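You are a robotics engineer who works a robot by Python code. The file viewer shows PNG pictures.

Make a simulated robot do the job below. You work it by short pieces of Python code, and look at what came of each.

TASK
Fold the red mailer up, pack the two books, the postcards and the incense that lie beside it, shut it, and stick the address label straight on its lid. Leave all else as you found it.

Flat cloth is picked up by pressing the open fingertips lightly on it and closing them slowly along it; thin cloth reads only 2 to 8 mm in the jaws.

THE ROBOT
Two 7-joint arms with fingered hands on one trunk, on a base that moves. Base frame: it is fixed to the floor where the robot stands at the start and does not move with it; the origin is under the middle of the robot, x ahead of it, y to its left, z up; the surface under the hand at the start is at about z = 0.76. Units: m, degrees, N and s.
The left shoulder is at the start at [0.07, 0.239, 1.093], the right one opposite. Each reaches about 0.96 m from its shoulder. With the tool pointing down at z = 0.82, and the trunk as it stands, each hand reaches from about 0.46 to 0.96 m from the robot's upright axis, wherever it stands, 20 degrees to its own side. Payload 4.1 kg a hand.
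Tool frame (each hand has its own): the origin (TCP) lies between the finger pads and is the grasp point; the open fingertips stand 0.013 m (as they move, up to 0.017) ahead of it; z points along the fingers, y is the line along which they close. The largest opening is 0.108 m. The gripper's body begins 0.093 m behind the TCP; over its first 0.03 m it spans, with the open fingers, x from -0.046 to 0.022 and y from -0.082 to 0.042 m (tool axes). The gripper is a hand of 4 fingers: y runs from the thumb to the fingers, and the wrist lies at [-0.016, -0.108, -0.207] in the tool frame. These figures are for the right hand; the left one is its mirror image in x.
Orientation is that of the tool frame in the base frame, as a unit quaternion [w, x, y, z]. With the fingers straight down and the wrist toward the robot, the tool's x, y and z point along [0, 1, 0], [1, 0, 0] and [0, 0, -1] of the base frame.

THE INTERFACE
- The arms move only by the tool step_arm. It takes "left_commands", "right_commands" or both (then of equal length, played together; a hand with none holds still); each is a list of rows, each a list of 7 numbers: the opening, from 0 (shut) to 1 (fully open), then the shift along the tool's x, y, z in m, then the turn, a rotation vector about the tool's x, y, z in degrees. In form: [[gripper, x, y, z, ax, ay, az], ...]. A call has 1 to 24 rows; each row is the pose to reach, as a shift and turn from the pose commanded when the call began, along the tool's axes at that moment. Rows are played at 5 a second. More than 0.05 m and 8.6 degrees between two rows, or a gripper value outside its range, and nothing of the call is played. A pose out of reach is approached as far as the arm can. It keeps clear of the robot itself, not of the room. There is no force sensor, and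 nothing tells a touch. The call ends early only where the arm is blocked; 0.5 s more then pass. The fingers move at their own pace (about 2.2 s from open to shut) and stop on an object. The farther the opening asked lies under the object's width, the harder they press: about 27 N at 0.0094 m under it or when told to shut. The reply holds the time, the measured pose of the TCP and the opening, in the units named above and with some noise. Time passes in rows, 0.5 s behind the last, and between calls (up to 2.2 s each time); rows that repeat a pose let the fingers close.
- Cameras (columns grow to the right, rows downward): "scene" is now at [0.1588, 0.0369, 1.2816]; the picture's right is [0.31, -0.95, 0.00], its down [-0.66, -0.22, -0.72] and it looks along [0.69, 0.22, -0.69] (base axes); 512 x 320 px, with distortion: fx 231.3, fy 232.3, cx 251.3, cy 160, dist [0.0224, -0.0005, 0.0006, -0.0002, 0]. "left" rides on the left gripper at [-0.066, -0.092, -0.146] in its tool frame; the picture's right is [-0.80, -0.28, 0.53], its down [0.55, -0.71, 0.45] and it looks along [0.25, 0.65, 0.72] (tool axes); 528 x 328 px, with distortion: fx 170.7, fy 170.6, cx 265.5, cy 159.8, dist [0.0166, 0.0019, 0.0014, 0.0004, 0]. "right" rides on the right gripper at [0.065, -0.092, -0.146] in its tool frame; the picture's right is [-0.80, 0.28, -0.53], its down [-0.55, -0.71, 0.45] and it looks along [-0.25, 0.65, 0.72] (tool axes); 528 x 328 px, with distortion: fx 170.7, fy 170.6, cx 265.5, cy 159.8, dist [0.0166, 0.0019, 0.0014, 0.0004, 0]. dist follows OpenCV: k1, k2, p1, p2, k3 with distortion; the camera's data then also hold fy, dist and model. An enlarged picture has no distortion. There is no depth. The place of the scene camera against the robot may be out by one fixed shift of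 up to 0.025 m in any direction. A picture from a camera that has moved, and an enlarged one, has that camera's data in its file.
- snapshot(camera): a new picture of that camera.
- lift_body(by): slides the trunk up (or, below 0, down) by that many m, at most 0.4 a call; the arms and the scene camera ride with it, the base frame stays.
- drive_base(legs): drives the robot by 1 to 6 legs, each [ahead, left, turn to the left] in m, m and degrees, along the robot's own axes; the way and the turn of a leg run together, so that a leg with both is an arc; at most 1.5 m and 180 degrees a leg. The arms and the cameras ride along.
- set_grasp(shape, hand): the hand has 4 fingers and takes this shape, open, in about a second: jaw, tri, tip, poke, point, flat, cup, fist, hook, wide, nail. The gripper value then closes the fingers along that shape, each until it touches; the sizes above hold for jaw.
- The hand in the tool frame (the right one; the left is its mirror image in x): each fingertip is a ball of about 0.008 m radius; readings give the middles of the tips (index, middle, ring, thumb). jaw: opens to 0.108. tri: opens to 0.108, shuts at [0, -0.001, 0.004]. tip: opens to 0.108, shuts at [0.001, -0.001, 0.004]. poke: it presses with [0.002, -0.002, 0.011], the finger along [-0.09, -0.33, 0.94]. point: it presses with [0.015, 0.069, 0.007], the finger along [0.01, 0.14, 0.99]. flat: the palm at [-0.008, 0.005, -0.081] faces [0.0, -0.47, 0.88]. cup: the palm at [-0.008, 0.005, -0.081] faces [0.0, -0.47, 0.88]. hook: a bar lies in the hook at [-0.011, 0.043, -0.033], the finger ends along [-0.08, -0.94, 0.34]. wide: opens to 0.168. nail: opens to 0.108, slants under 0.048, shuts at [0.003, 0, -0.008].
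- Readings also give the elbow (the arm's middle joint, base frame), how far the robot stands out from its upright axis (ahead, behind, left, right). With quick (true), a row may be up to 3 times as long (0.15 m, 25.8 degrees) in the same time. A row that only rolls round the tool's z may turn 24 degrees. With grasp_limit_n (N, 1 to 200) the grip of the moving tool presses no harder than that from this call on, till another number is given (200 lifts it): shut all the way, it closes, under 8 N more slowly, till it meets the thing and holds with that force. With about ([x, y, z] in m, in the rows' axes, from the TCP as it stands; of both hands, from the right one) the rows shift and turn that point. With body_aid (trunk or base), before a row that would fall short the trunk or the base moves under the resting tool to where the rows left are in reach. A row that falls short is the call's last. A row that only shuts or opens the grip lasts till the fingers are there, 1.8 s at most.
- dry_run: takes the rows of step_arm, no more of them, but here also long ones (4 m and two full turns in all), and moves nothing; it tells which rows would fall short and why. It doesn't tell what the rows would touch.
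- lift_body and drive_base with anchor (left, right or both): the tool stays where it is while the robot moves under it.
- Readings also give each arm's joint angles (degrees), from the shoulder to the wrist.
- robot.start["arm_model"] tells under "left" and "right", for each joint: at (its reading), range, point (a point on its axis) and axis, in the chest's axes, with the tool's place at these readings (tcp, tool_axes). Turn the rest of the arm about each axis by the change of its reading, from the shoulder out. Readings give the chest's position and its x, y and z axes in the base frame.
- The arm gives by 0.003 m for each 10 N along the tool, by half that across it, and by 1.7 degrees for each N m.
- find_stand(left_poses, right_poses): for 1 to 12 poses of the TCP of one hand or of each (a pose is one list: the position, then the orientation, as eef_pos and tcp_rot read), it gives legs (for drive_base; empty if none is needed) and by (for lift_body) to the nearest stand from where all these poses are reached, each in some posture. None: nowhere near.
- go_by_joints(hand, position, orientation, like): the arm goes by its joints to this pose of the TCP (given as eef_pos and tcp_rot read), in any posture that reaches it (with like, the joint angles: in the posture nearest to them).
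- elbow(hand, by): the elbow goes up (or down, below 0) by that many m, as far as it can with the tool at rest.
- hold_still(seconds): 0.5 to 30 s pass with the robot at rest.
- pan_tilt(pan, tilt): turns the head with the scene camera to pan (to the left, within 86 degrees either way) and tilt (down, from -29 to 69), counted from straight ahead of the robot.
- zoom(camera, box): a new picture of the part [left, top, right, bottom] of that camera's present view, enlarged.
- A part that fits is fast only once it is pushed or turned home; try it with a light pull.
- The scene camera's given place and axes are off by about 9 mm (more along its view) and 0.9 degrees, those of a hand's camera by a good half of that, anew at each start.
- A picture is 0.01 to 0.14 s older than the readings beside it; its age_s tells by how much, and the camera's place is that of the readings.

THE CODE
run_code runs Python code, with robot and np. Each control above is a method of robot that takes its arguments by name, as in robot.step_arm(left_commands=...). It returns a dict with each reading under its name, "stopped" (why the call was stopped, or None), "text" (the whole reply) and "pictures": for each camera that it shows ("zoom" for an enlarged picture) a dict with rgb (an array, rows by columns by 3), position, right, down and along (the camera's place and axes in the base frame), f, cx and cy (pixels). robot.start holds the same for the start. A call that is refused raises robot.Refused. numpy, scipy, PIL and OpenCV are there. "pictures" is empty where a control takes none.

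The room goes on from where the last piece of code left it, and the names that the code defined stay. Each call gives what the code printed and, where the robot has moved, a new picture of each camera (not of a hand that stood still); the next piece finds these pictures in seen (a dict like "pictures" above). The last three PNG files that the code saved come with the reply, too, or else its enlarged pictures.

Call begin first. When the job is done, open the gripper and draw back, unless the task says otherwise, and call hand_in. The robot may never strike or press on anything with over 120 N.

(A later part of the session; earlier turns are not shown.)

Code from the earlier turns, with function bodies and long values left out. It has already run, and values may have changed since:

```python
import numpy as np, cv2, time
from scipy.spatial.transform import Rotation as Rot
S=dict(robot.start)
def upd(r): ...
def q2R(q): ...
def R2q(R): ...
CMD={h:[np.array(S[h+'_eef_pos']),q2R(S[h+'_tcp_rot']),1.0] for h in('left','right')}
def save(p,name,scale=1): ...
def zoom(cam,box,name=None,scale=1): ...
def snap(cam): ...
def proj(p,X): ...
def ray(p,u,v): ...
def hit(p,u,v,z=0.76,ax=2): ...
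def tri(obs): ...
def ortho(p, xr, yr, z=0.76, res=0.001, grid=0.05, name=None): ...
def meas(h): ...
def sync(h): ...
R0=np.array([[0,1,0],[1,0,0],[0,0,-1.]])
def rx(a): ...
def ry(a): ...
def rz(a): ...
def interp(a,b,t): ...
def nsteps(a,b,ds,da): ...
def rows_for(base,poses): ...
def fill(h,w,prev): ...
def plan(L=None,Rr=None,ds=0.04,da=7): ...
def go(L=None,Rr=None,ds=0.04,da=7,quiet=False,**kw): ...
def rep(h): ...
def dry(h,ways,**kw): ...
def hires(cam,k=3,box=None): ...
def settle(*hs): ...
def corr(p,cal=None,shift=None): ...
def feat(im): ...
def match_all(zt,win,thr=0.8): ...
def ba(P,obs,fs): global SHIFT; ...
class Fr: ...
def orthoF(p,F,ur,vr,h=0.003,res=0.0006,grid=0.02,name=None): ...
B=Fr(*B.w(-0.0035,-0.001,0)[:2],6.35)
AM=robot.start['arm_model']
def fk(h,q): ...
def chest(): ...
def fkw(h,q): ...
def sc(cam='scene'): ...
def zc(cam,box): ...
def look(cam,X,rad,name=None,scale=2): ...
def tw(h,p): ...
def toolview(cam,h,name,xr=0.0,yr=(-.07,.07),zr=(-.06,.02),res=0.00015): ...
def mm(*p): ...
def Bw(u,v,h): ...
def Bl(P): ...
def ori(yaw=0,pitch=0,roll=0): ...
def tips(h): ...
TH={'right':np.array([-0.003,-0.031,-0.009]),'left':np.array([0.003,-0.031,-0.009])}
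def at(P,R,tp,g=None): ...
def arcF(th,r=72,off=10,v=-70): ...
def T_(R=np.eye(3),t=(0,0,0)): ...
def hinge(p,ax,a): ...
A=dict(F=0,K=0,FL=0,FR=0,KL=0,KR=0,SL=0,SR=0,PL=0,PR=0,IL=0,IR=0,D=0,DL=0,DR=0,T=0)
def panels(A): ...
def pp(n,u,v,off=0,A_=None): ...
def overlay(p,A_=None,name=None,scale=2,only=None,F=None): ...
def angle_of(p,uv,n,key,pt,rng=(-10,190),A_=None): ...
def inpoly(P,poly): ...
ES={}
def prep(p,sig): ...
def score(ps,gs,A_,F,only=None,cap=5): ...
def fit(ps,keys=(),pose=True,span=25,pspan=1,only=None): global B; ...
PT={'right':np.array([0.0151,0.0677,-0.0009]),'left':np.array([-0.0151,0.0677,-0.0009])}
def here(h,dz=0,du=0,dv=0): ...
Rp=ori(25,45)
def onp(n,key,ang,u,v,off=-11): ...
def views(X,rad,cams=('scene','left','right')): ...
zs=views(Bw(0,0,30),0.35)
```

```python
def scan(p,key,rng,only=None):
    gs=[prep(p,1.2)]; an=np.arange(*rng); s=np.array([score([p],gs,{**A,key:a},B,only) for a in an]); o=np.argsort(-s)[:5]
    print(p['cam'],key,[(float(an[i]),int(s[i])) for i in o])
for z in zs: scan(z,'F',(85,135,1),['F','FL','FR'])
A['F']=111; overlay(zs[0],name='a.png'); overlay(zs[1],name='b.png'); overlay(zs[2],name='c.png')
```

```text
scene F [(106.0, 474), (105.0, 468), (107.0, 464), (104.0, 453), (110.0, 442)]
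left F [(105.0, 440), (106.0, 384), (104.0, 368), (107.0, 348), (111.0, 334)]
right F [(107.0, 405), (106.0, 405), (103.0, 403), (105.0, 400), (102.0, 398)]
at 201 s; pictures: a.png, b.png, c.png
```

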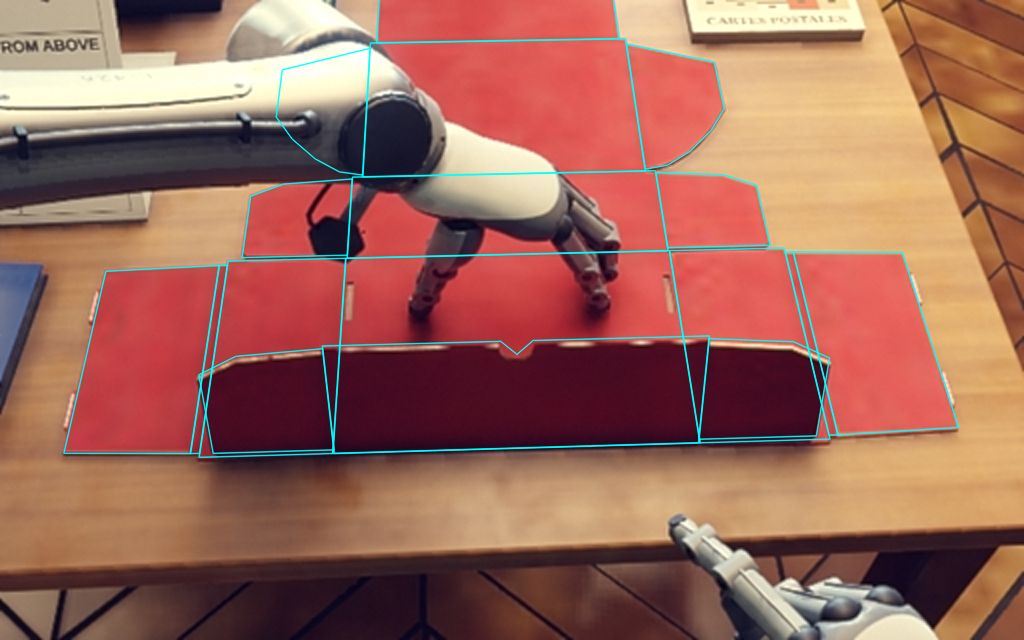

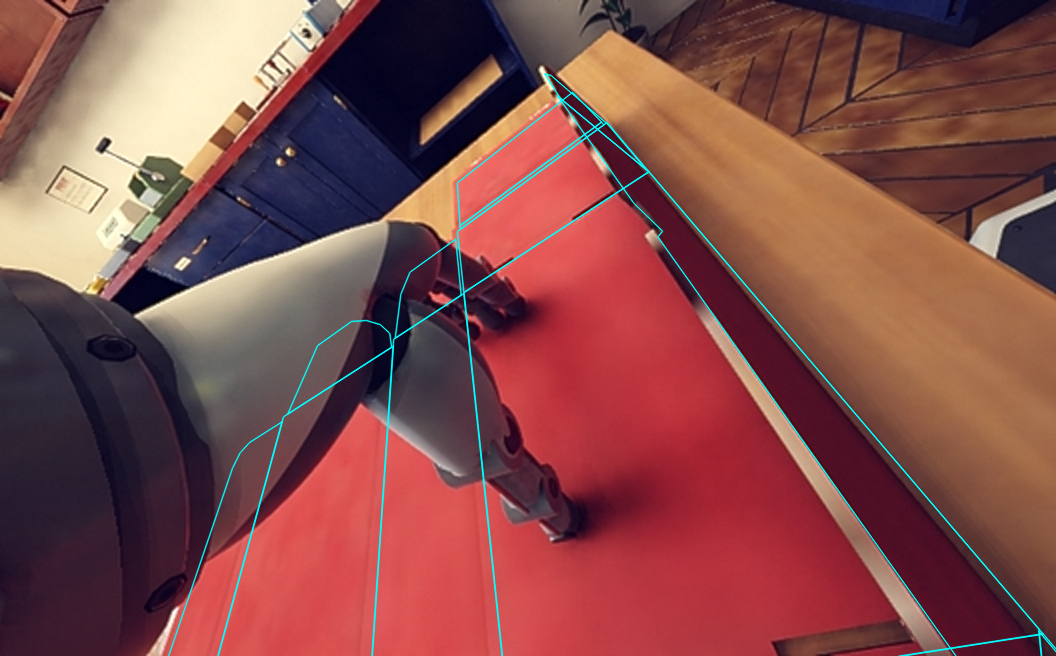

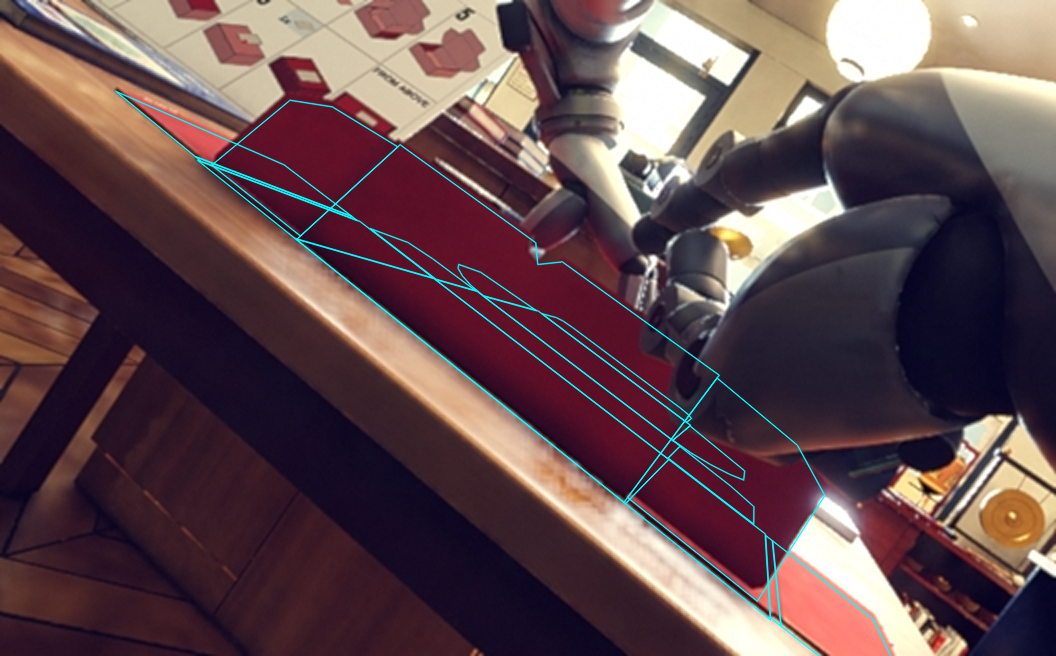

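```python
A['F']=110
Rq=ori(20,15)
go(Rr=[at((-150,-50,150),Rq,PT['right']),at((-38,-30,120),Rq,PT['right'])],quiet=True); settle('right')
go(Rr=[at((-38,-30,66),Rq,PT['right'])]+[at(onp('F','F',t,-153,-30,8),Rq,PT['right']) for t in range(110,59,-10)],ds=0.015)
upd(robot.hold_still(seconds=12)); print(tips('right')[0])
A['F']=60; z=look('left',Bw(0,0,30),0.35); scan(z,'F',(45,80,1),['F','FL','FR'])
go(Rr=[at(onp('F','F',t,-153,-30,8),Rq,PT['right']) for t in range(70,111,10)]+[at((-45,-30,125),Rq,PT['right']),at((-100,-150,170),Rq,PT['right'])],ds=0.02)
A['F']=88; zs=views(Bw(0,0,30),0.35); fit(zs,['F'],span=12); overlay(zs[0],name='b.png'); overlay(zs[1],name='c.png')
```

```text
right at [0.2738 0.155  0.808 ] err mm [-0.6 -2.8 -1.2] deg [-0.2  0.2  0.1] w 0.1039 J [44.7, 51.2, -102.6, 126.3, -22.5, -67.1, 100.4]
[-112.7034  -31.986    65.327 ]
left F [(62.0, 185), (63.0, 181), (61.0, 173), (64.0, 155), (60.0, 153)]
right at [0.3024 0.0396 0.9106] err mm [-0.8 -1.2 -1. ] deg [-0.   0.1  0.3] w 0.0 J [48.8, 78.0, -97.9, 138.3, -18.1, -50.6, 98.8]
moved [-6.3  0.2  0.4] B [0.4234 0.2477] 8.96 {'F': 85.0}
at 222 s; pictures: scene, right, b.png, c.png
```

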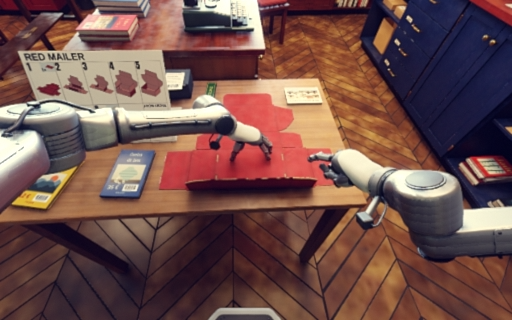

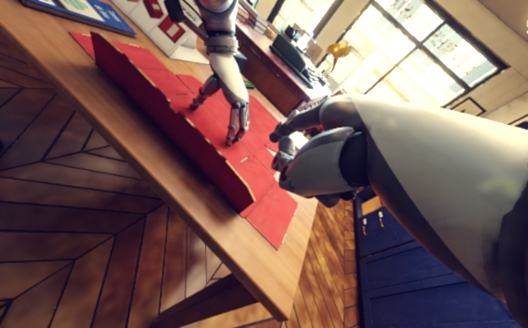

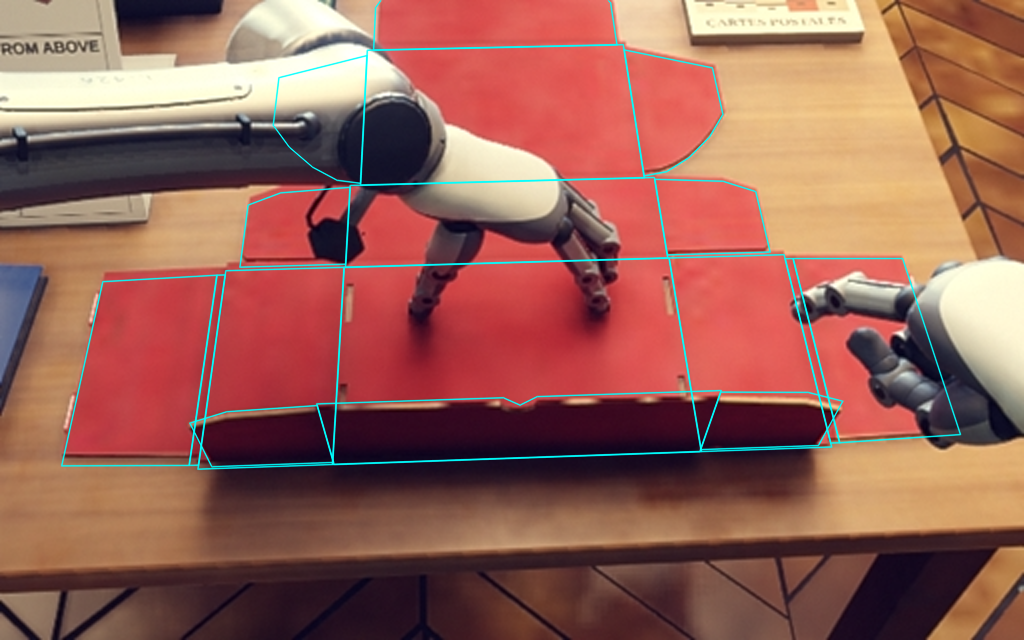

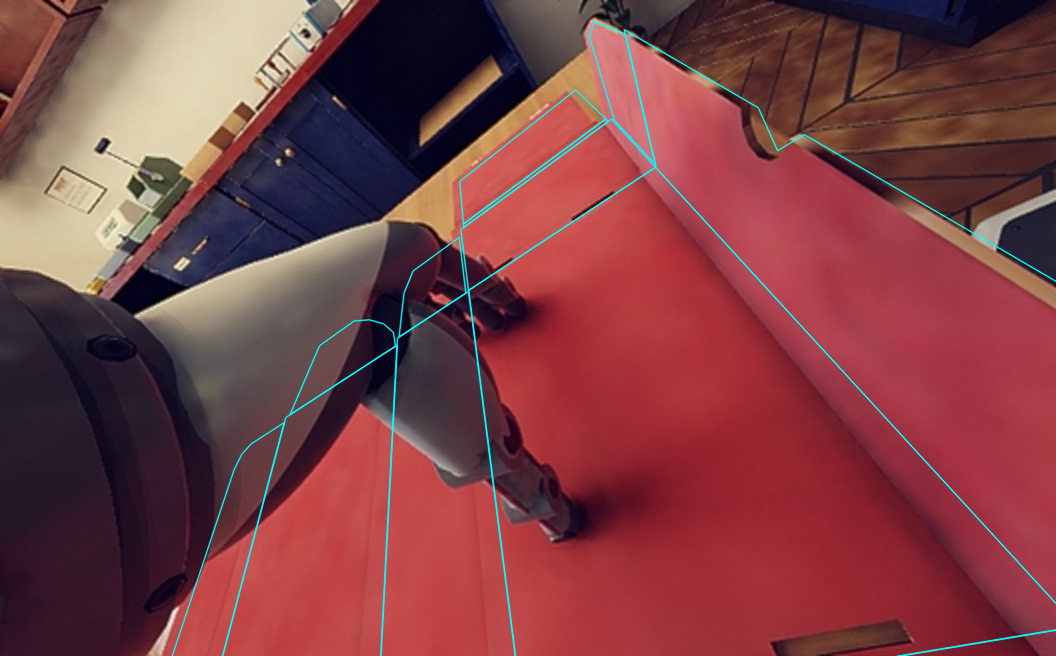

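```python
# keep only slot edges of the base, drop the walls' foot lines
p_,t_=ES['B']; k=(np.abs(p_[:,1])<119)&(np.abs(p_[:,0])<80); ES['B']=(p_[k],t_[k])
for n in('F','K'):
    p_,t_=ES[n]; k=np.abs(p_[:,0])>84; ES[n]=(p_[k],t_[k])
FLAT=['B','SL','SR','IL','IR','K','KL','KR','D','DL','DR','T']
go(L=[(here('left',120),None)],quiet=True); go(L=[(Bw(-60,200,200),ori(-60))]); settle('left','right')
z=look('scene',Bw(80,0,30),0.42); fit(z,only=FLAT); fit(z,['F'],pose=False,span=10); overlay(z,name='a.png')
def pose7(w): return [float(x) for x in w[0]]+R2q(w[1])
Lh=(Bw(-48,0,12),ori(-90,0,0)); Lh=(Lh[0],B.R@ry(-18)@rz(-90)@R0)
print(B.R.T@Lh[1])
Rn=ori(90,20)
fs=robot.find_stand(left_poses=[pose7(Lh)],right_poses=[pose7(at((255,-205,10),Rn,TH['right'])),pose7(at((255,-150,10),Rn,TH['right'])),pose7(at((200,-150,140),B.R@ry(-40)@rz(90)@ry(-20)@R0,TH['right'])),pose7(at((240,-110,40),ori(90,65),PT['right'])),pose7(at((30,-110,130),ori(100,50),PT['right']))])
print(fs['text'])
```

```text
left at [0.3322 0.4389 0.9609] err mm [-0.8  2.9  0.9] deg [ 0.1  0.  -0.1] w 0.1042 J [59.5, 72.6, -74.5, 129.9, 62.9, -41.3, 21.1]
moved [ 4.  -0.2 -0.1] B [0.4275 0.2482] 8.82 {}
moved [0 0 0] B [0.4275 0.2482] 8.82 {'F': 78.8}
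[[ 0.9511  0.      0.309 ]
 [ 0.     -1.     -0.    ]
 [ 0.309   0.     -0.9511]]
legs: [[0.225, -0.075, 0.0], [0.0, 0.0, 15.0]]
by: -0.3
at 226 s; pictures: scene, left, a.png
```

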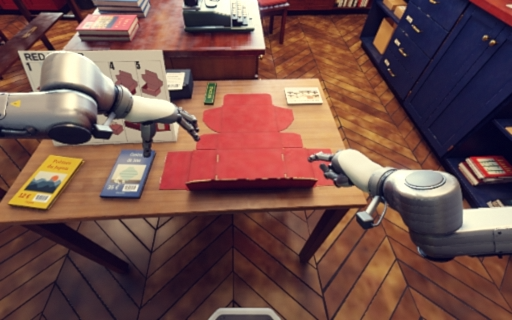

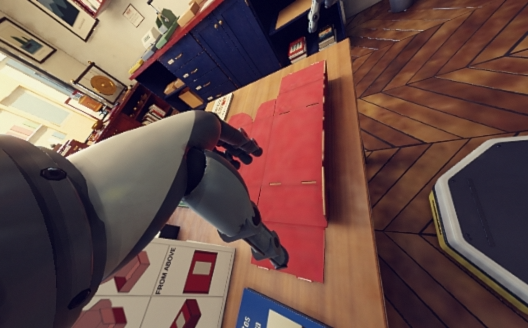

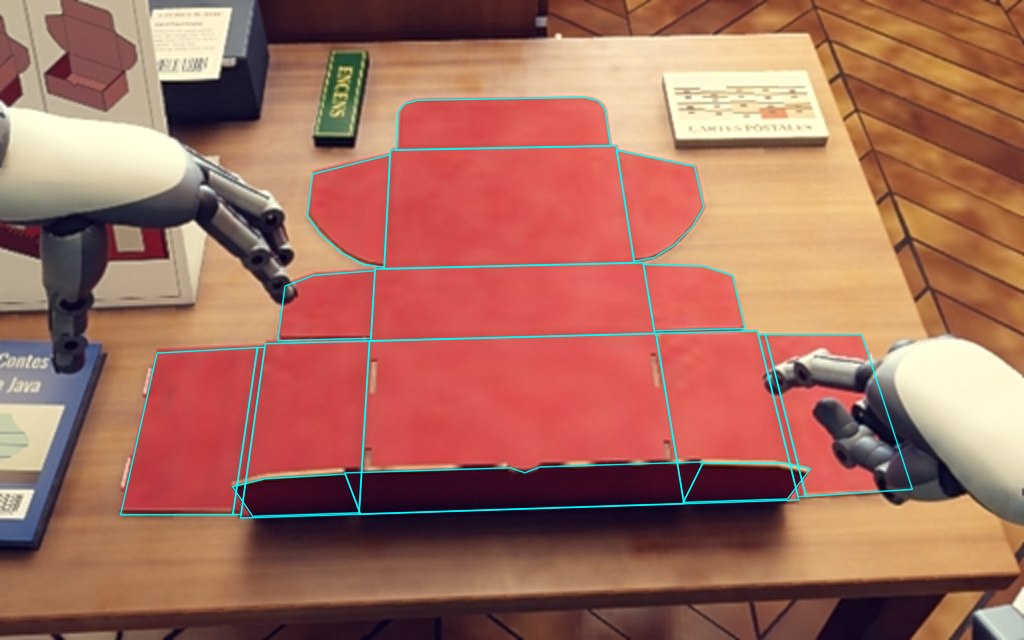

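```python
QN=np.array([50,55,-75,105,20,-55,60.])
def ik(h,p,R,q0=None,it=60):
    """p,R in chest axes"""
    lim=np.array(AM[h]['range'])+[3,-3]; q=np.array(QN if q0 is None else q0,float); mid=lim.mean(1); half=(lim[:,1]-lim[:,0])/2
    for k in range(it):
        pc,Rc,pts,ax=fk(h,q); e=np.r_[p-pc,0.3*Rot.from_matrix(R@Rc.T).as_rotvec()]
        J=np.vstack([np.cross(ax,pc-pts).T,0.3*ax.T]); Ji=J.T@np.linalg.inv(J@J.T+1e-4*np.eye(6))
        nn=-((q-mid)/half)**5*0.3*(k<it-8)
        dq=np.degrees(Ji@e+(np.eye(7)-Ji@J)@nn); dq*=min(1,20/(np.abs(dq).max()+1e-9)); q=np.clip(q+dq,lim[:,0],lim[:,1])
    return q,np.linalg.norm(e)
def stand_eval(st,poses,verbose=False):
    """st=(ahead,left,turn,lift) from now"""
    c,C=chest(); x,y,a=S['robot x, y, heading']; Rb=rz(a); o=np.array([x,y,0]); o2=o+Rb@[st[0],st[1],0]
    C2=rz(st[2])@C; c2=o2+rz(st[2])@(c-o)+[0,0,st[3]]; out=[]
    for h,ws in poses.items():
        q=None
        for w in ws:
            q,e=ik(h,C2.T@(w[0]-c2),C2.T@w[1],q,40); lim=np.array(AM[h]['range']); m=np.minimum(q-lim[:,0],lim[:,1]-q); m[3]=min(q[3]-20,144-q[3])
            out.append(round(float(m.min())) if e<0.003 else -round(e*1000))
            if verbose: print(h,np.round(q),'elbow',np.round(Bl(C2@fk(h,q)[2][3]+c2)))
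    return out
Lh=(Bw(-48,-10,12),B.R@ry(-18)@rz(-90)@R0)
PS={'left':[Lh],'right':[at((255,-205,10),Rn,TH['right']),at((255,-150,10),Rn,TH['right']),at((200,-150,140),B.R@ry(-40)@rz(90)@ry(-20)@R0,TH['right']),at((200,-100,40),ori(80,65),PT['right']),at((30,-100,110),ori(100,40),PT['right'])]}
for st in[(0.12,0,15,-0.15),(0.15,-0.05,15,-0.15),(0.15,-0.08,25,-0.15),(0.18,-0.08,20,-0.1),(0.15,-0.12,30,-0.15),(0.15,-0.05,20,-0.22)]:
    print(st,stand_eval(st,PS))
```

```text
(0.12, 0, 15, -0.15) [19, 28, 30, 45, 23, 51]
(0.15, -0.05, 15, -0.15) [11, 43, 43, 38, 38, 45]
(0.15, -0.08, 25, -0.15) [16, 54, 54, 30, 48, 37]
(0.18, -0.08, 20, -0.1) [13, 54, 53, 31, 40, 41]
(0.15, -0.12, 30, -0.15) [18, 59, 59, 27, 52, 34]
(0.15, -0.05, 20, -0.22) [10, 53, 54, 32, 55, 36]
at 226 s; pictures: none, as the robot has not moved
```

```python
go(L=[(Bw(-20,100,190),ori(-75))],Rr=[(Bw(60,-280,170),ori(70,20))]); 
upd(robot.lift_body(by=-0.12,anchor='both'))
upd(robot.drive_base(legs=[[0.13,-0.02,0],[0,0,16]],anchor='both'))
upd(robot.pan_tilt(pan=-12,tilt=48)); settle('left','right'); rep('left');rep('right'); print(S['robot x, y, heading'],S['chest position'])
z=look('scene',Bw(80,0,30),0.42); overlay(z,name='a.png')
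```

```text
left at [0.3911 0.3412 0.9501] err mm [-1.3 -2.7  0.1] deg [-0.1 -0.1 -0. ] w 0.1042 J [68.3, 55.7, -76.9, 115.5, 77.0, -42.6, 2.9]
right at [ 0.5287 -0.0215  0.9314] err mm [-1.  -2.2  1.4] deg [-0.1 -0.1 -0.3] w 0.0 J [59.0, 63.4, -84.4, 64.8, -14.9, 51.3, 76.8]
left at [0.392  0.3408 0.9487] err mm [0. 0. 0.] deg [0. 0. 0.] w 0.1042 J [82.0, 49.8, -72.5, 130.8, 84.0, -51.0, 12.1]
right at [ 0.5304 -0.0195  0.9306] err mm [0. 0. 0.] deg [0. 0. 0.] w 0.0 J [40.9, 112.7, -79.0, 115.5, 5.8, 36.0, 62.9]
[-0.0564, 0.195, 21.8] [-0.0532, 0.1948, 1.1285]
at 238 s; pictures: scene, right, left, a.png
```

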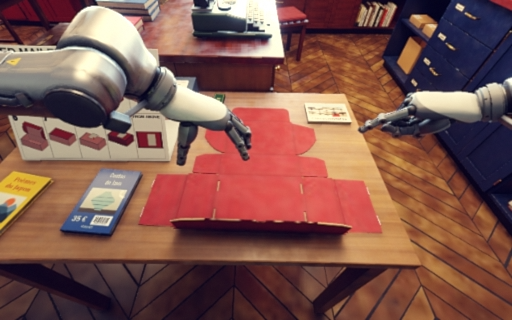

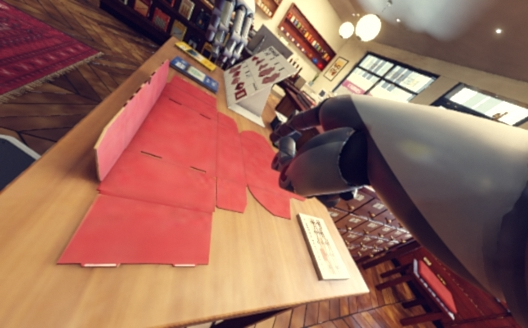

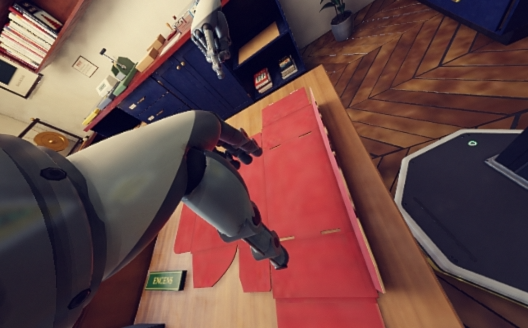

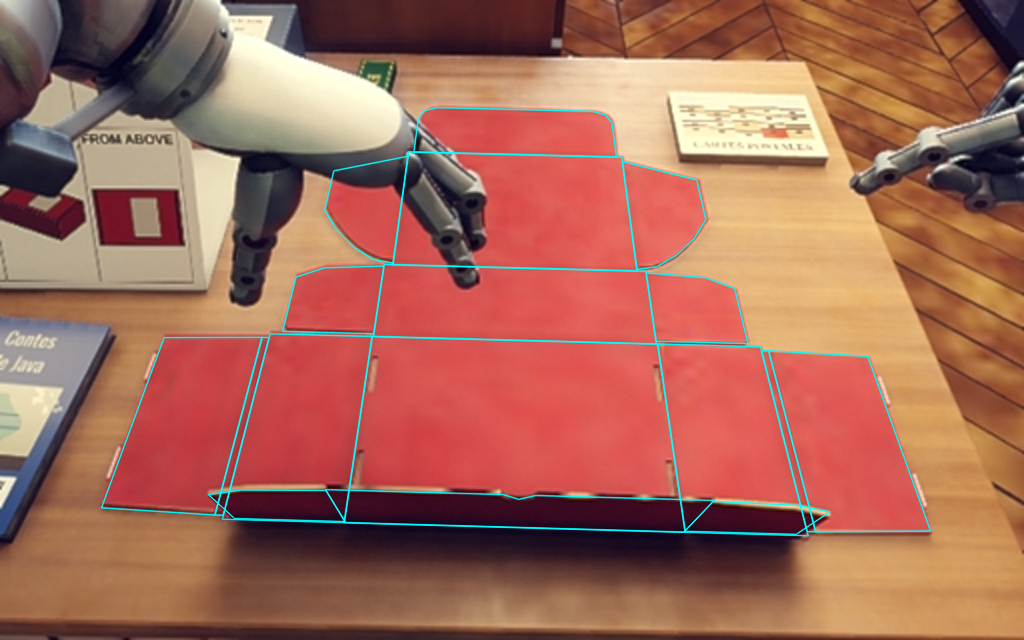

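```python
fit(z,only=FLAT,pspan=0.4)
upd(robot.set_grasp(shape='nail',hand='right'))
Rn=ori(90,15)
go(Rr=[at((255,-225,80),Rn,TH['right'],0.42)]+[(None,None,0.42)]*2); settle('right')
Rh=B.R@ry(-18)@rz(-90)@R0
go(L=[(Bw(-30,-10,130),Rh)]); settle('left')
go(L=[(Bw(-46,-10,40),Rh)]); settle('left'); print(tips('left'))
print(tips('right'))
```

```text
moved [ 2.  -2.2 -0.4] B [0.4298 0.2463] 8.45 {}
right at [0.7067 0.0906 0.838 ] err mm [-0.6 -2.1 -1.3] deg [-0.  -0.2  0.1] w 0.0446 J [59.6, 68.1, -83.0, 58.2, -20.7, 64.5, 76.2]
left at [0.3993 0.232  0.8903] err mm [-2.2  0.   0.3] deg [-0.  -0.1 -0.3] w 0.1042 J [77.3, 31.7, -81.3, 130.0, 51.2, -53.0, 12.9]
left at [0.3878 0.2306 0.799 ] err mm [ 2.1  1.  -1. ] deg [-0.   0.1  0.4] w 0.1042 J [66.5, 28.9, -87.5, 126.2, 38.3, -51.8, 11.9]
[[-49.8709 -70.7056  34.3559]
 [-32.1356 -70.1898  37.3483]
 [-17.6164 -70.4957  47.3922]
 [-37.0583  51.9804  39.39  ]]
[[ 251.0859 -167.548    93.304 ]
 [ 260.8422 -212.0944  124.9028]
 [ 277.9181 -216.7512  133.9575]
 [ 253.723  -227.6555   78.4905]]
at 246 s; pictures: scene, right, left
```

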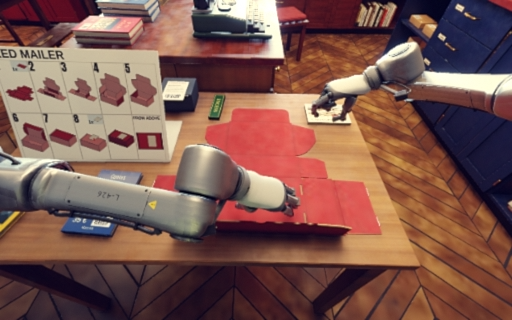

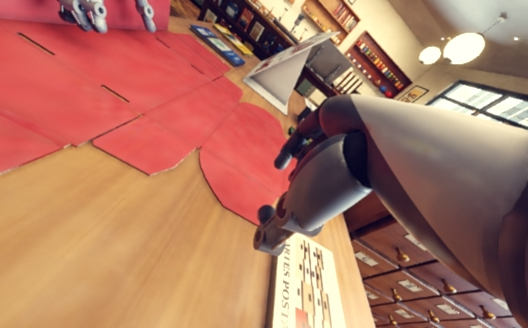

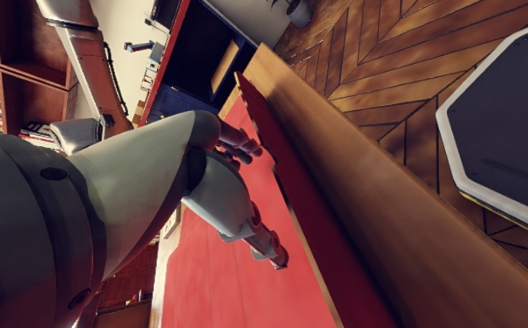

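```python
def press(h,u,v,R,depth=5,surf=12.4,ds=0.01):
    """lower so that the lowest tip is depth mm under touching"""
    low=(np.array(S[h+'_fingertips'])@R.T)[:,2].min()*1000
    return (Bw(u,v,surf-depth-low),R)
Rh=B.R@rx(-2.4)@ry(-18)@rz(-90)@R0
go(L=[press('left',-46,-10,Rh,5)],ds=0.008); print(tips('left')[:,2])
Rn=ori(90,5)
go(Rr=[at((255,-202,25),Rn,TH['right'])]); settle('right')
for h in range(15,2,-2):
    go(Rr=[at((255,-202,h),Rn,TH['right'])],quiet=True); upd(robot.hold_still(seconds=0.5))
    print(h,np.round(tips('right')[[0,3]],1).tolist(),S['right_fingertips'][3])
look('right',Bw(255,-190,5),0.05,'a.png'); look('scene',Bw(255,-190,5),0.05,'b.png')
```

```text
left at [0.3857 0.2294 0.7716] err mm [-0.  -0.2  1.8] deg [-0.2 -0.2 -0.3] w 0.1042 J [61.9, 29.0, -88.5, 124.2, 34.1, -48.0, 10.0]
[ 9.5233 12.583  22.7071  9.0664]
right at [0.7046 0.1171 0.7804] err mm [0.6 2.3 1.7] deg [0.2 0.1 0.2] w 0.0445 J [62.0, 62.9, -88.4, 57.3, -28.6, 57.8, 81.2]
15 [[252.1, -141.6, 20.2], [254.2, -203.4, 16.2]] [-0.0027, -0.0318, -0.0091]
13 [[251.1, -142.5, 17.0], [253.3, -204.3, 13.0]] [-0.0027, -0.0318, -0.0091]
11 [[251.9, -142.1, 16.0], [254.0, -203.9, 12.0]] [-0.0027, -0.0318, -0.0091]
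9 [[251.6, -141.7, 13.1], [252.3, -202.9, 8.6]] [-0.0012, -0.0312, -0.0086]
7 [[251.5, -141.8, 12.8], [252.3, -203.1, 8.9]] [-0.0015, -0.0313, -0.009]
5 [[250.8, -141.1, 13.0], [251.7, -202.4, 9.3]] [-0.0015, -0.0313, -0.009]
3 [[251.1, -141.2, 12.3], [251.5, -202.2, 9.3]] [-0.0013, -0.031, -0.0096]
at 262 s; pictures: scene, right, left, a.png, b.png
```

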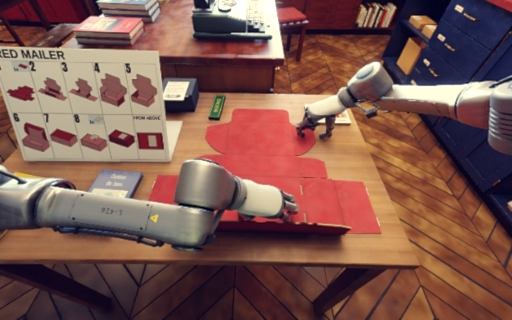

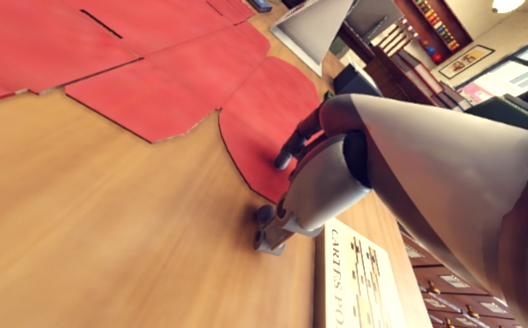

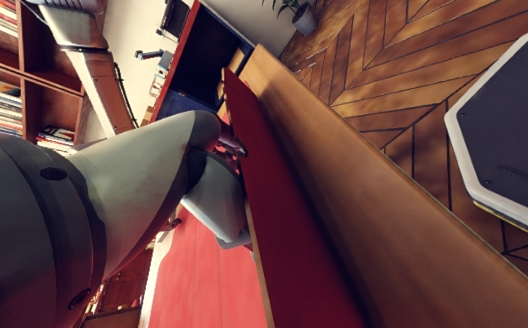

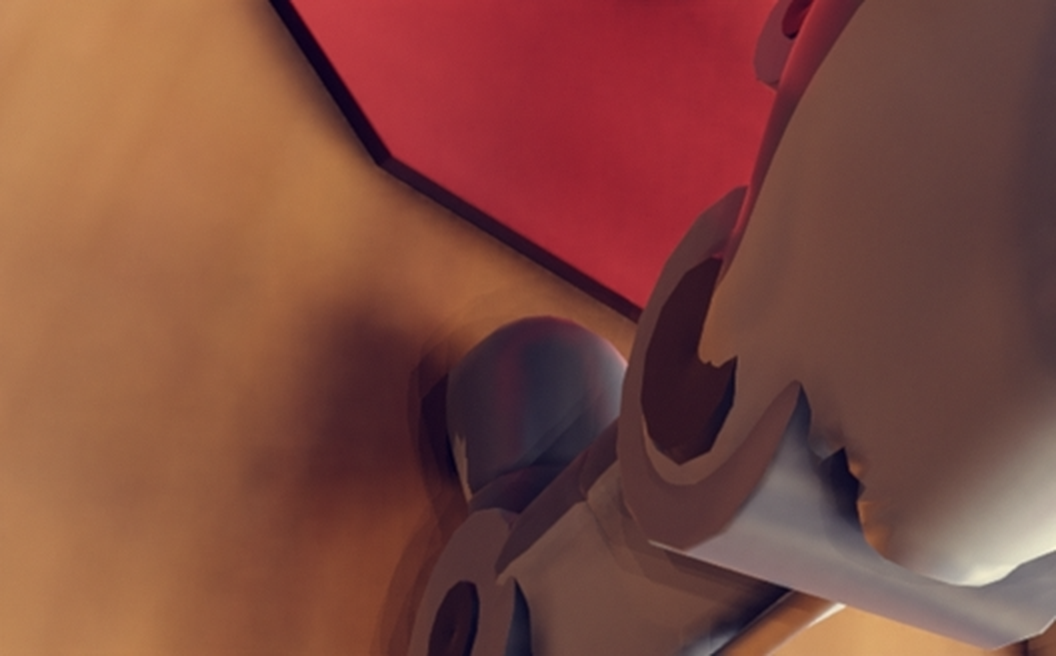

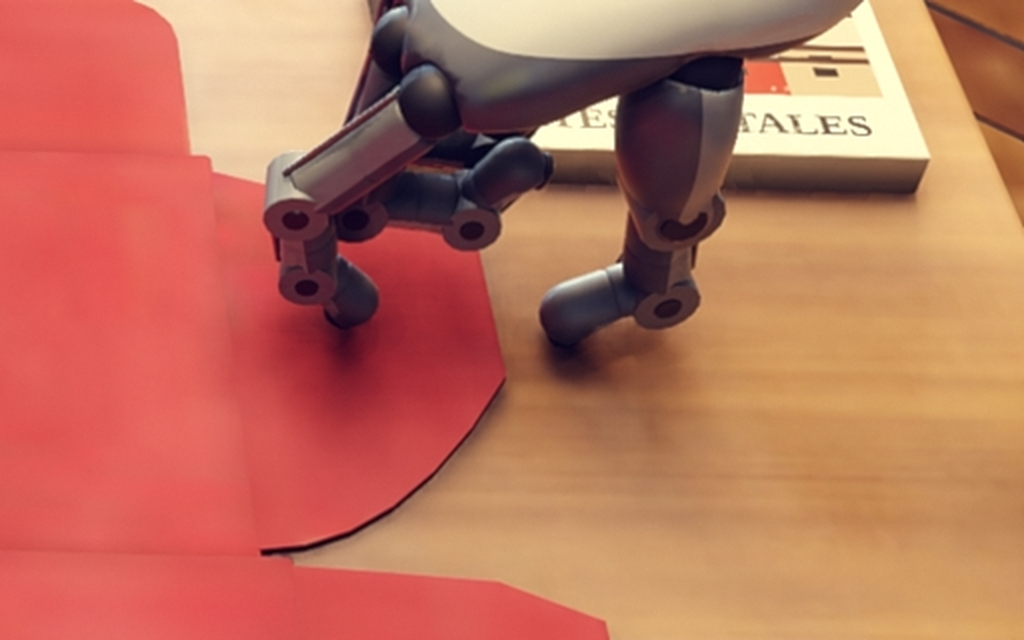

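```python
go(L=[(here('left',-3),None)],ds=0.008); print(tips('left')[:,2])
go(Rr=[at((255,-202,7),Rn,TH['right'])],quiet=True)
ims=[]
for v in(-192,-186,-180,-174):
    go(Rr=[at((255,v,7),Rn,TH['right'])],ds=0.002,quiet=True)
    print(v,np.round(tips('right')[[0,3]],1).tolist())
    ims.append(np.hstack([look('right',Bw(255,-190,5),0.06)['rgb'][:320,:512],look('scene',Bw(255,-190,5),0.05)['rgb']]))
save(np.vstack(ims),'a.png')
```

```text
left at [0.3853 0.2281 0.7752] err mm [-0.4 -1.5  8.4] deg [-1.  -0.6 -0.4] w 0.0999 J [61.6, 29.0, -88.3, 124.0, 33.9, -47.3, 9.8]
[ 9.9294 17.2278 27.4197 12.2127]
-192 [[252.4, -133.1, 13.2], [254.0, -195.2, 9.5]]
-186 [[250.2, -126.1, 12.3], [252.0, -188.2, 8.6]]
-180 [[251.9, -120.6, 13.6], [253.9, -184.6, 10.0]]
-174 [[252.5, -116.4, 13.8], [254.7, -178.6, 9.7]]
at 277 s; pictures: scene, right, a.png
```

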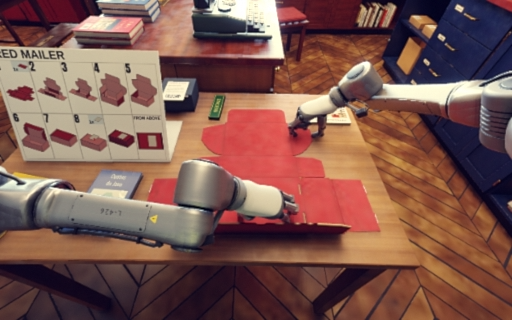

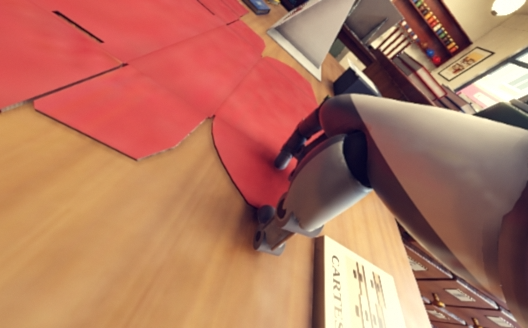

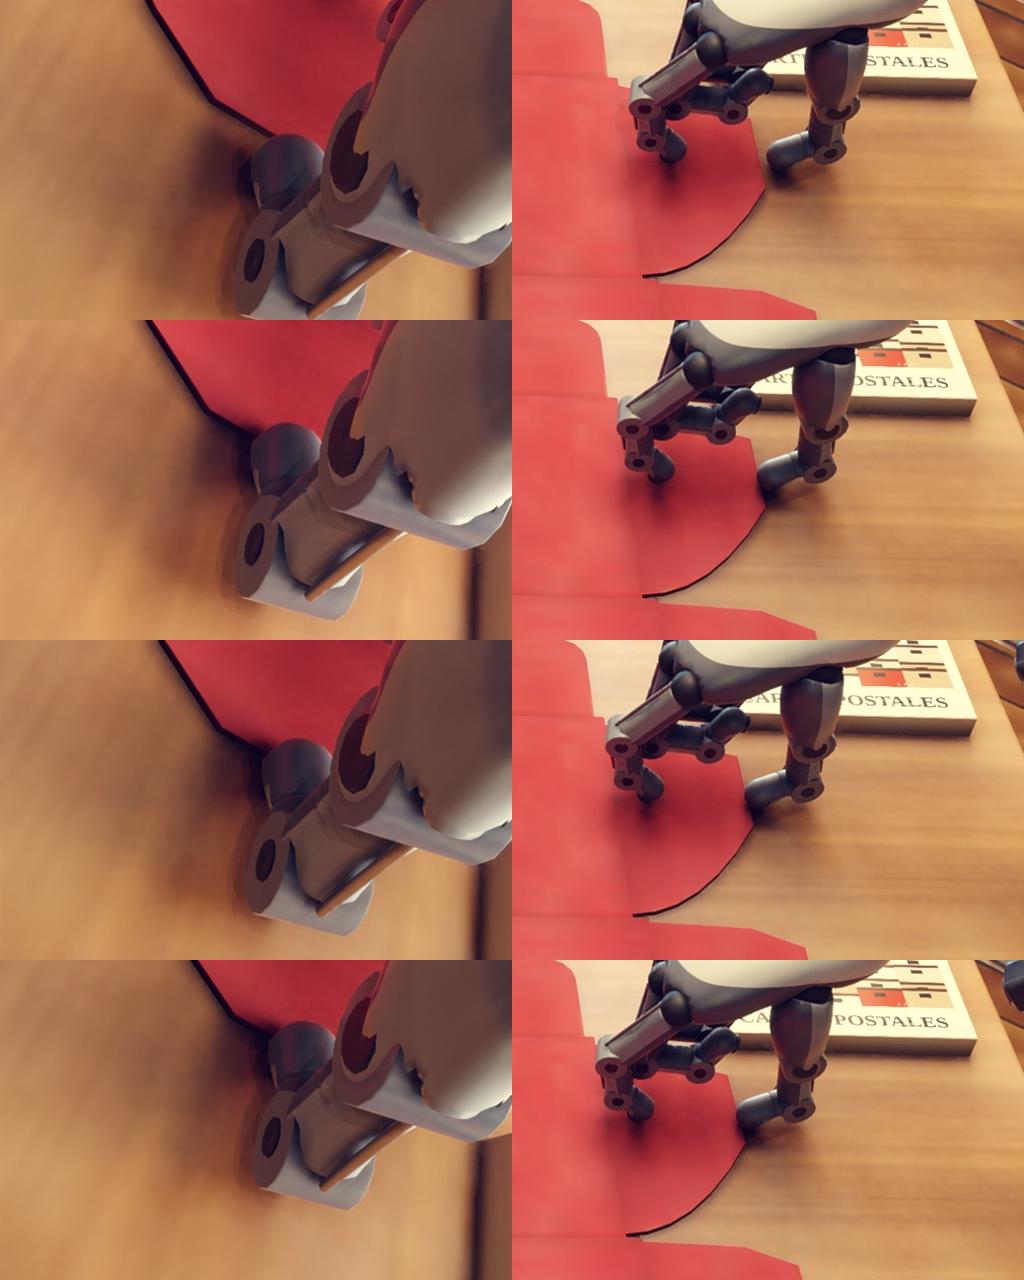

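```python
go(L=[(here('left',2),None)],quiet=True)
ims=[]
for v,h,p in((-173,12,8),(-171,18,12),(-168,26,16)):
    go(Rr=[at((255,v,h),ori(90,p),TH['right'])],ds=0.002,quiet=True)
    print(v,np.round(tips('right')[[0,3]],1).tolist())
    ims.append(np.hstack([look('right',Bw(255,-175,h),0.06)['rgb'][:320,:512],look('scene',Bw(255,-175,h),0.05)['rgb']]))
save(np.vstack(ims),'a.png')
```

```text
-173 [[251.6, -112.2, 19.4], [253.0, -172.6, 12.8]]
-171 [[251.0, -112.6, 30.1], [251.6, -173.4, 18.9]]
-168 [[252.2, -108.9, 42.6], [252.8, -168.6, 26.7]]
at 289 s; pictures: scene, right, a.png
```

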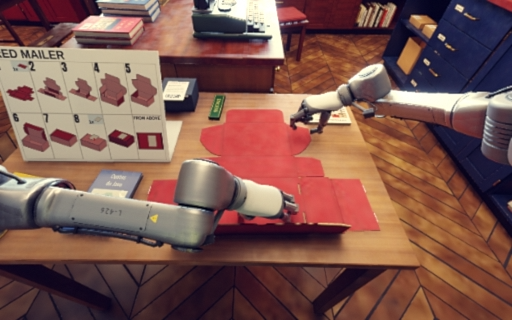

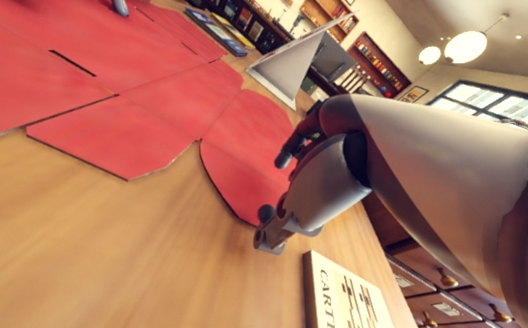

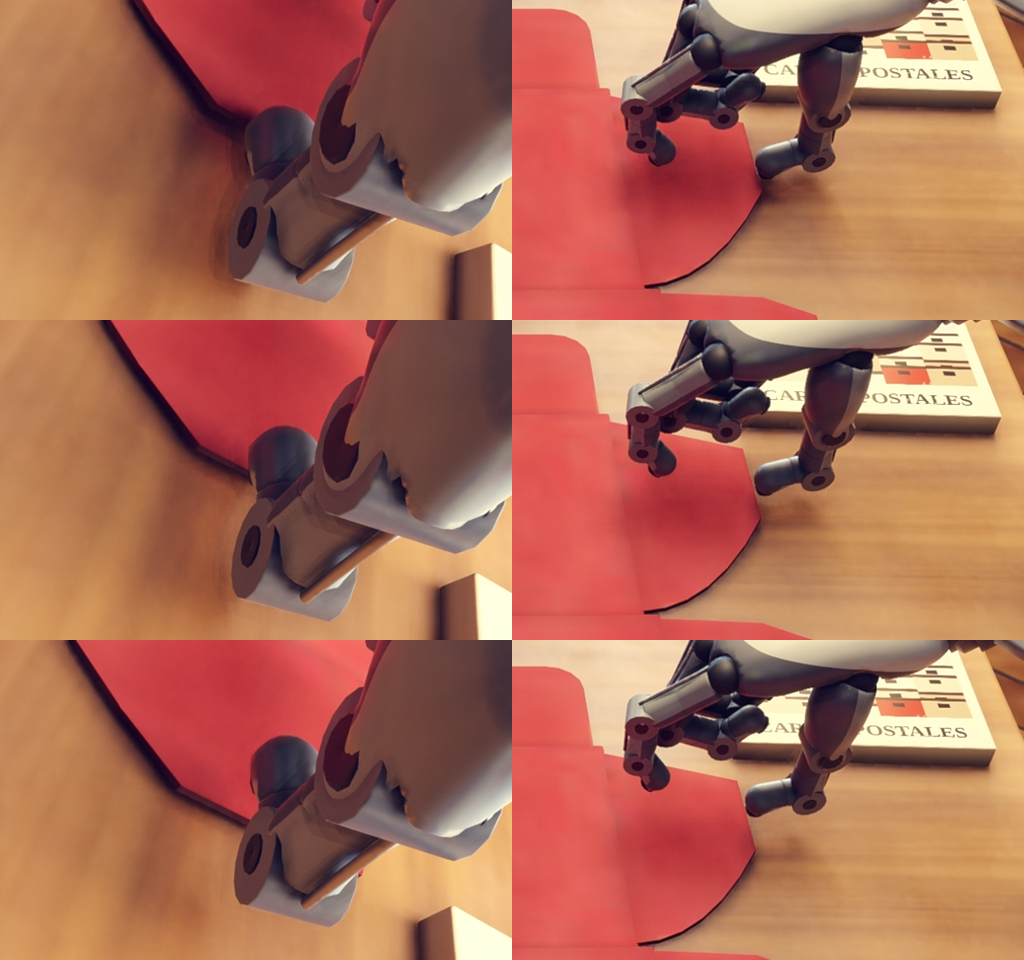

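```python
go(L=[(here('left',110,15),None)],Rr=[(here('right',120,0,-40),None)],quiet=True)
go(L=[(Bw(-40,200,200),ori(-60))]); settle('left','right')
z=look('scene',Bw(80,0,30),0.42); fit(z,only=FLAT,pspan=1.5); fit(z,['F'],pose=False,span=8); overlay(z,name='a.png')
def swing(th,lean=40,r=58,v=10):
    M=hinge((83,0),(0,1,0),th); P=(M@np.r_[pp('F',-83-r,v,-1),1])[:3]
    return (Bw(*P),B.R@ry(th)@ry(-(90-A['F']))@rx(-lean)@R0)
Rpin=B.R@ry(15)@rz(90)@R0
PS={'left':[swing(t) for t in(0,20,40,60,70)],'right':[(Bw(122,-20,12),Rpin)]}
for st in[(0,0,0,0),(-0.06,0,0,0),(-0.06,0,-10,0),(-0.06,0,-10,0.1),(-0.1,0,-10,0)]: print(st,stand_eval(st,PS))
stand_eval((0,0,0,0),PS,True)
```

```text
left at [0.3606 0.4396 0.9619] err mm [-0.2  1.4  1.9] deg [-0.2  0.2 -0.4] w 0.1047 J [77.3, 66.6, -71.5, 139.6, 79.7, -49.2, 20.1]
moved [-6.1  5.7  2.9] B [0.4229 0.2511] 11.37 {}
moved [0 0 0] B [0.4229 0.2511] 11.37 {'F': 77.8}
(0, 0, 0, 0) [8, 4, 14, 36, 41, 47]
(-0.06, 0, 0, 0) [14, 11, 24, 45, 36, 47]
(-0.06, 0, -10, 0) [9, 5, 15, 39, 39, 41]
(-0.06, 0, -10, 0.1) [23, 15, 21, 43, 43, 31]
(-0.1, 0, -10, 0) [12, 10, 22, 45, 35, 28]
left [ 15.  24. -71. 136. -15. -66.  85.] elbow [-367.  425.   31.]
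left [ 37.  25. -64. 140.  20. -84. 101.] elbow [-224.  440.  106.]
left [ 60.  34. -61. 130.  59. -74. 113.] elbow [-132.  474.  249.]
left [ 76.  34. -65. 108.  95. -67. 102.] elbow [-92. 453. 347.]
left [ 79.  29. -64.  92. 107. -74.  94.] elbow [-77. 420. 351.]
right [ 54.  54. -61.  97. 106. -60. -33.] elbow [ -38. -375.  278.]
at 294 s; pictures: scene, right, left, a.png
```

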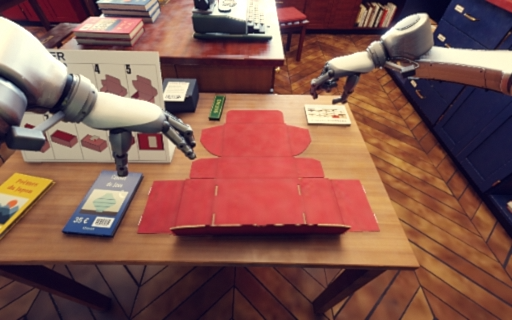

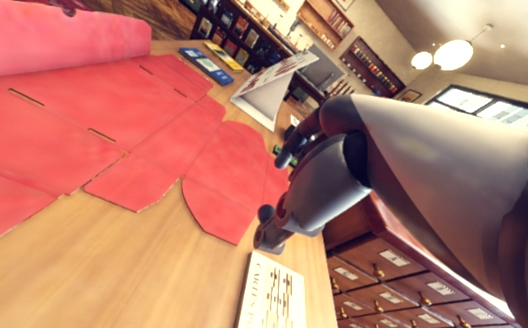

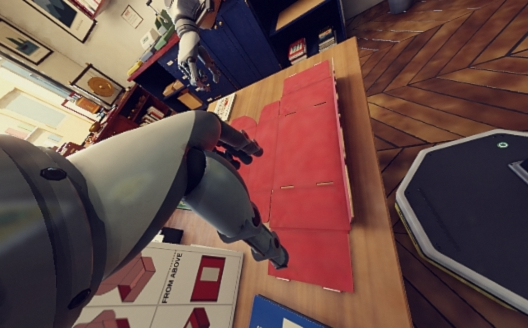

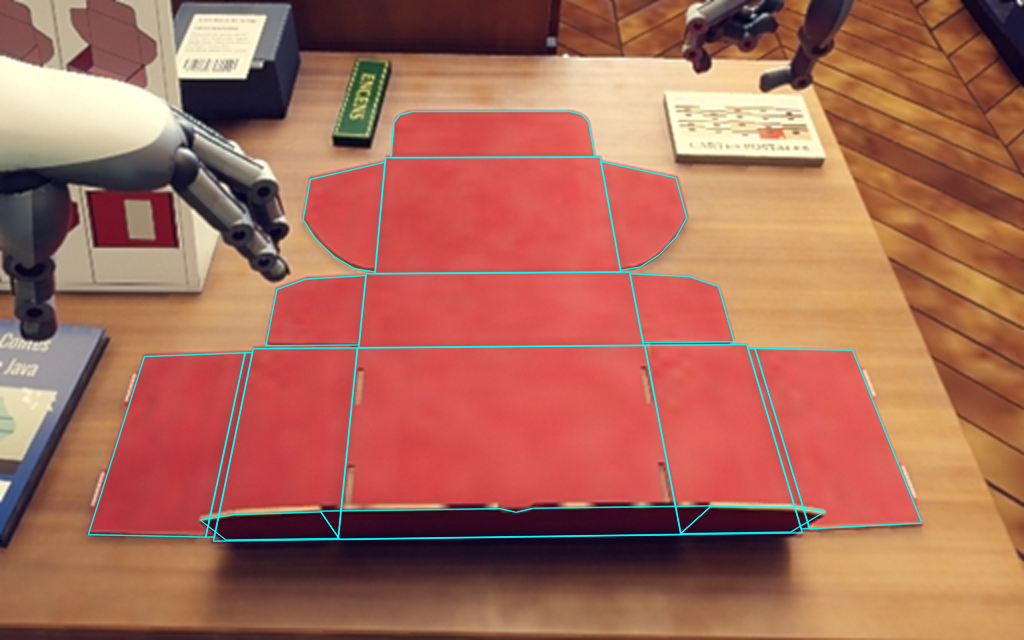

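```python
go(Rr=[(Bw(120,-180,170),ori(90))]); 
upd(robot.drive_base(legs=[[-0.06,0,-5]],anchor='both'))
upd(robot.lift_body(by=0.08,anchor='both'))
upd(robot.pan_tilt(pan=-6,tilt=52)); upd(robot.set_grasp(shape='jaw',hand='right')); CMD['right'][2]=1
settle('left','right'); rep('left');rep('right')
def goj(h,w,like=None):
    c,C=chest(); q,e=ik(h,C.T@(w[0]-c),C.T@w[1],like,80)
    upd(robot.go_by_joints(hand=h,position=[float(x) for x in w[0]],orientation=R2q(w[1]),like=[float(x) for x in q])); settle(h); rep(h)
s0=swing(0); up=(s0[0]+[0,0,0.10],s0[1],0.45)
dry('left',[up,s0]+[swing(t) for t in range(10,71,10)])
dry('right',[(Bw(122,-20,80),Rpin),(Bw(122,-20,12),Rpin)])
```

```text
right at [0.5774 0.0986 0.9299] err mm [ 1.4  0.3 -0.1] deg [ 0.1 -0.3 -0.2] w 0.0456 J [71.8, 86.1, -85.6, 95.6, -43.8, 54.3, 105.3]
left at [0.3603 0.4388 0.9608] err mm [0. 0. 0.] deg [0. 0. 0.] w 0.1047 J [68.2, 67.1, -75.2, 131.2, 72.8, -44.0, 13.9]
right at [0.5756 0.0986 0.9308] err mm [0. 0. 0.] deg [0. 0. 0.] w 0.1037 J [71.0, 67.0, -88.5, 76.2, -42.1, 55.3, 97.6]
every row is in reach
left fingertips at the last pose, as now bent (base frame): [[0.53, 0.272, 0.9], [0.517, 0.284, 0.893], [0.508, 0.298, 0.889], [0.456, 0.271, 0.999]]
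every row is in reach
right fingertips at the last pose, as now bent (base frame): [[0.526, 0.312, 0.77], [0.542, 0.317, 0.765], [0.56, 0.32, 0.764], [0.565, 0.196, 0.767]]
at 302 s; pictures: scene, right
```

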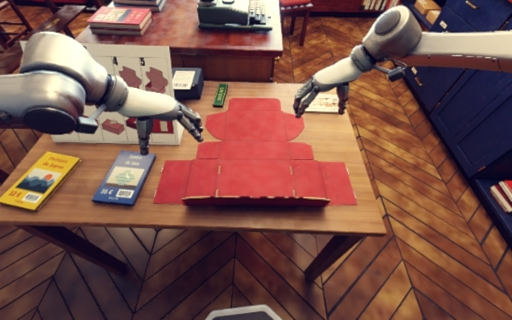

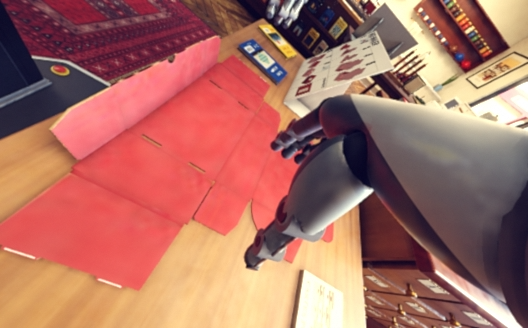

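```python
z=look('scene',Bw(80,0,30),0.42); fit(z,only=FLAT,pspan=0.4)
s0=swing(0,v=22); up=(s0[0]+[0,0,0.09],s0[1],0.45)
go(L=[up,(None,None,0.45),(None,None,0.45)]); settle('left')
go(L=[s0],ds=0.02)
go(L=[(None,None,0)]*2,grasp_limit_n=8)
Rpin=B.R@ry(12)@rz(90)@R0
go(Rr=[(Bw(122,-20,50),Rpin)]); settle('right'); print(tips('right'))
look('scene',Bw(0,0,50),0.25,'a.png')
```

```text
moved [-0.1 -1.1  0.2] B [0.4231 0.25  ] 11.54 {}
left at [0.3248 0.2517 0.9092] err mm [ 0.4 -0.6 -0.3] deg [ 0.  -0.   0.2] w 0.0467 J [17.8, 28.2, -62.6, 135.6, -8.9, -65.1, 86.8]
left at [0.3233 0.2513 0.8187] err mm [-1.1 -1.  -0.8] deg [ 0.  -0.1  0.1] w 0.0473 J [9.9, 27.9, -63.0, 122.9, -15.8, -48.9, 87.4]
left at [0.3234 0.2513 0.819 ] err mm [-1.  -1.  -0.5] deg [ 0.1 -0.2  0. ] w 0.0 J [9.9, 27.9, -63.0, 122.9, -15.9, -48.9, 87.3]
right at [0.5472 0.2548 0.8097] err mm [ 0.6 -0.  -0.3] deg [ 0.1 -0.1 -0.1] w 0.1037 J [68.4, 39.4, -92.9, 54.1, -38.7, 56.6, 102.1]
[[114.3194  41.569   48.133 ]
 [131.3023  42.2338  43.847 ]
 [148.8206  40.9945  44.5558]
 [129.3279 -81.1636  46.3794]]
at 313 s; pictures: scene, right, left, a.png
```

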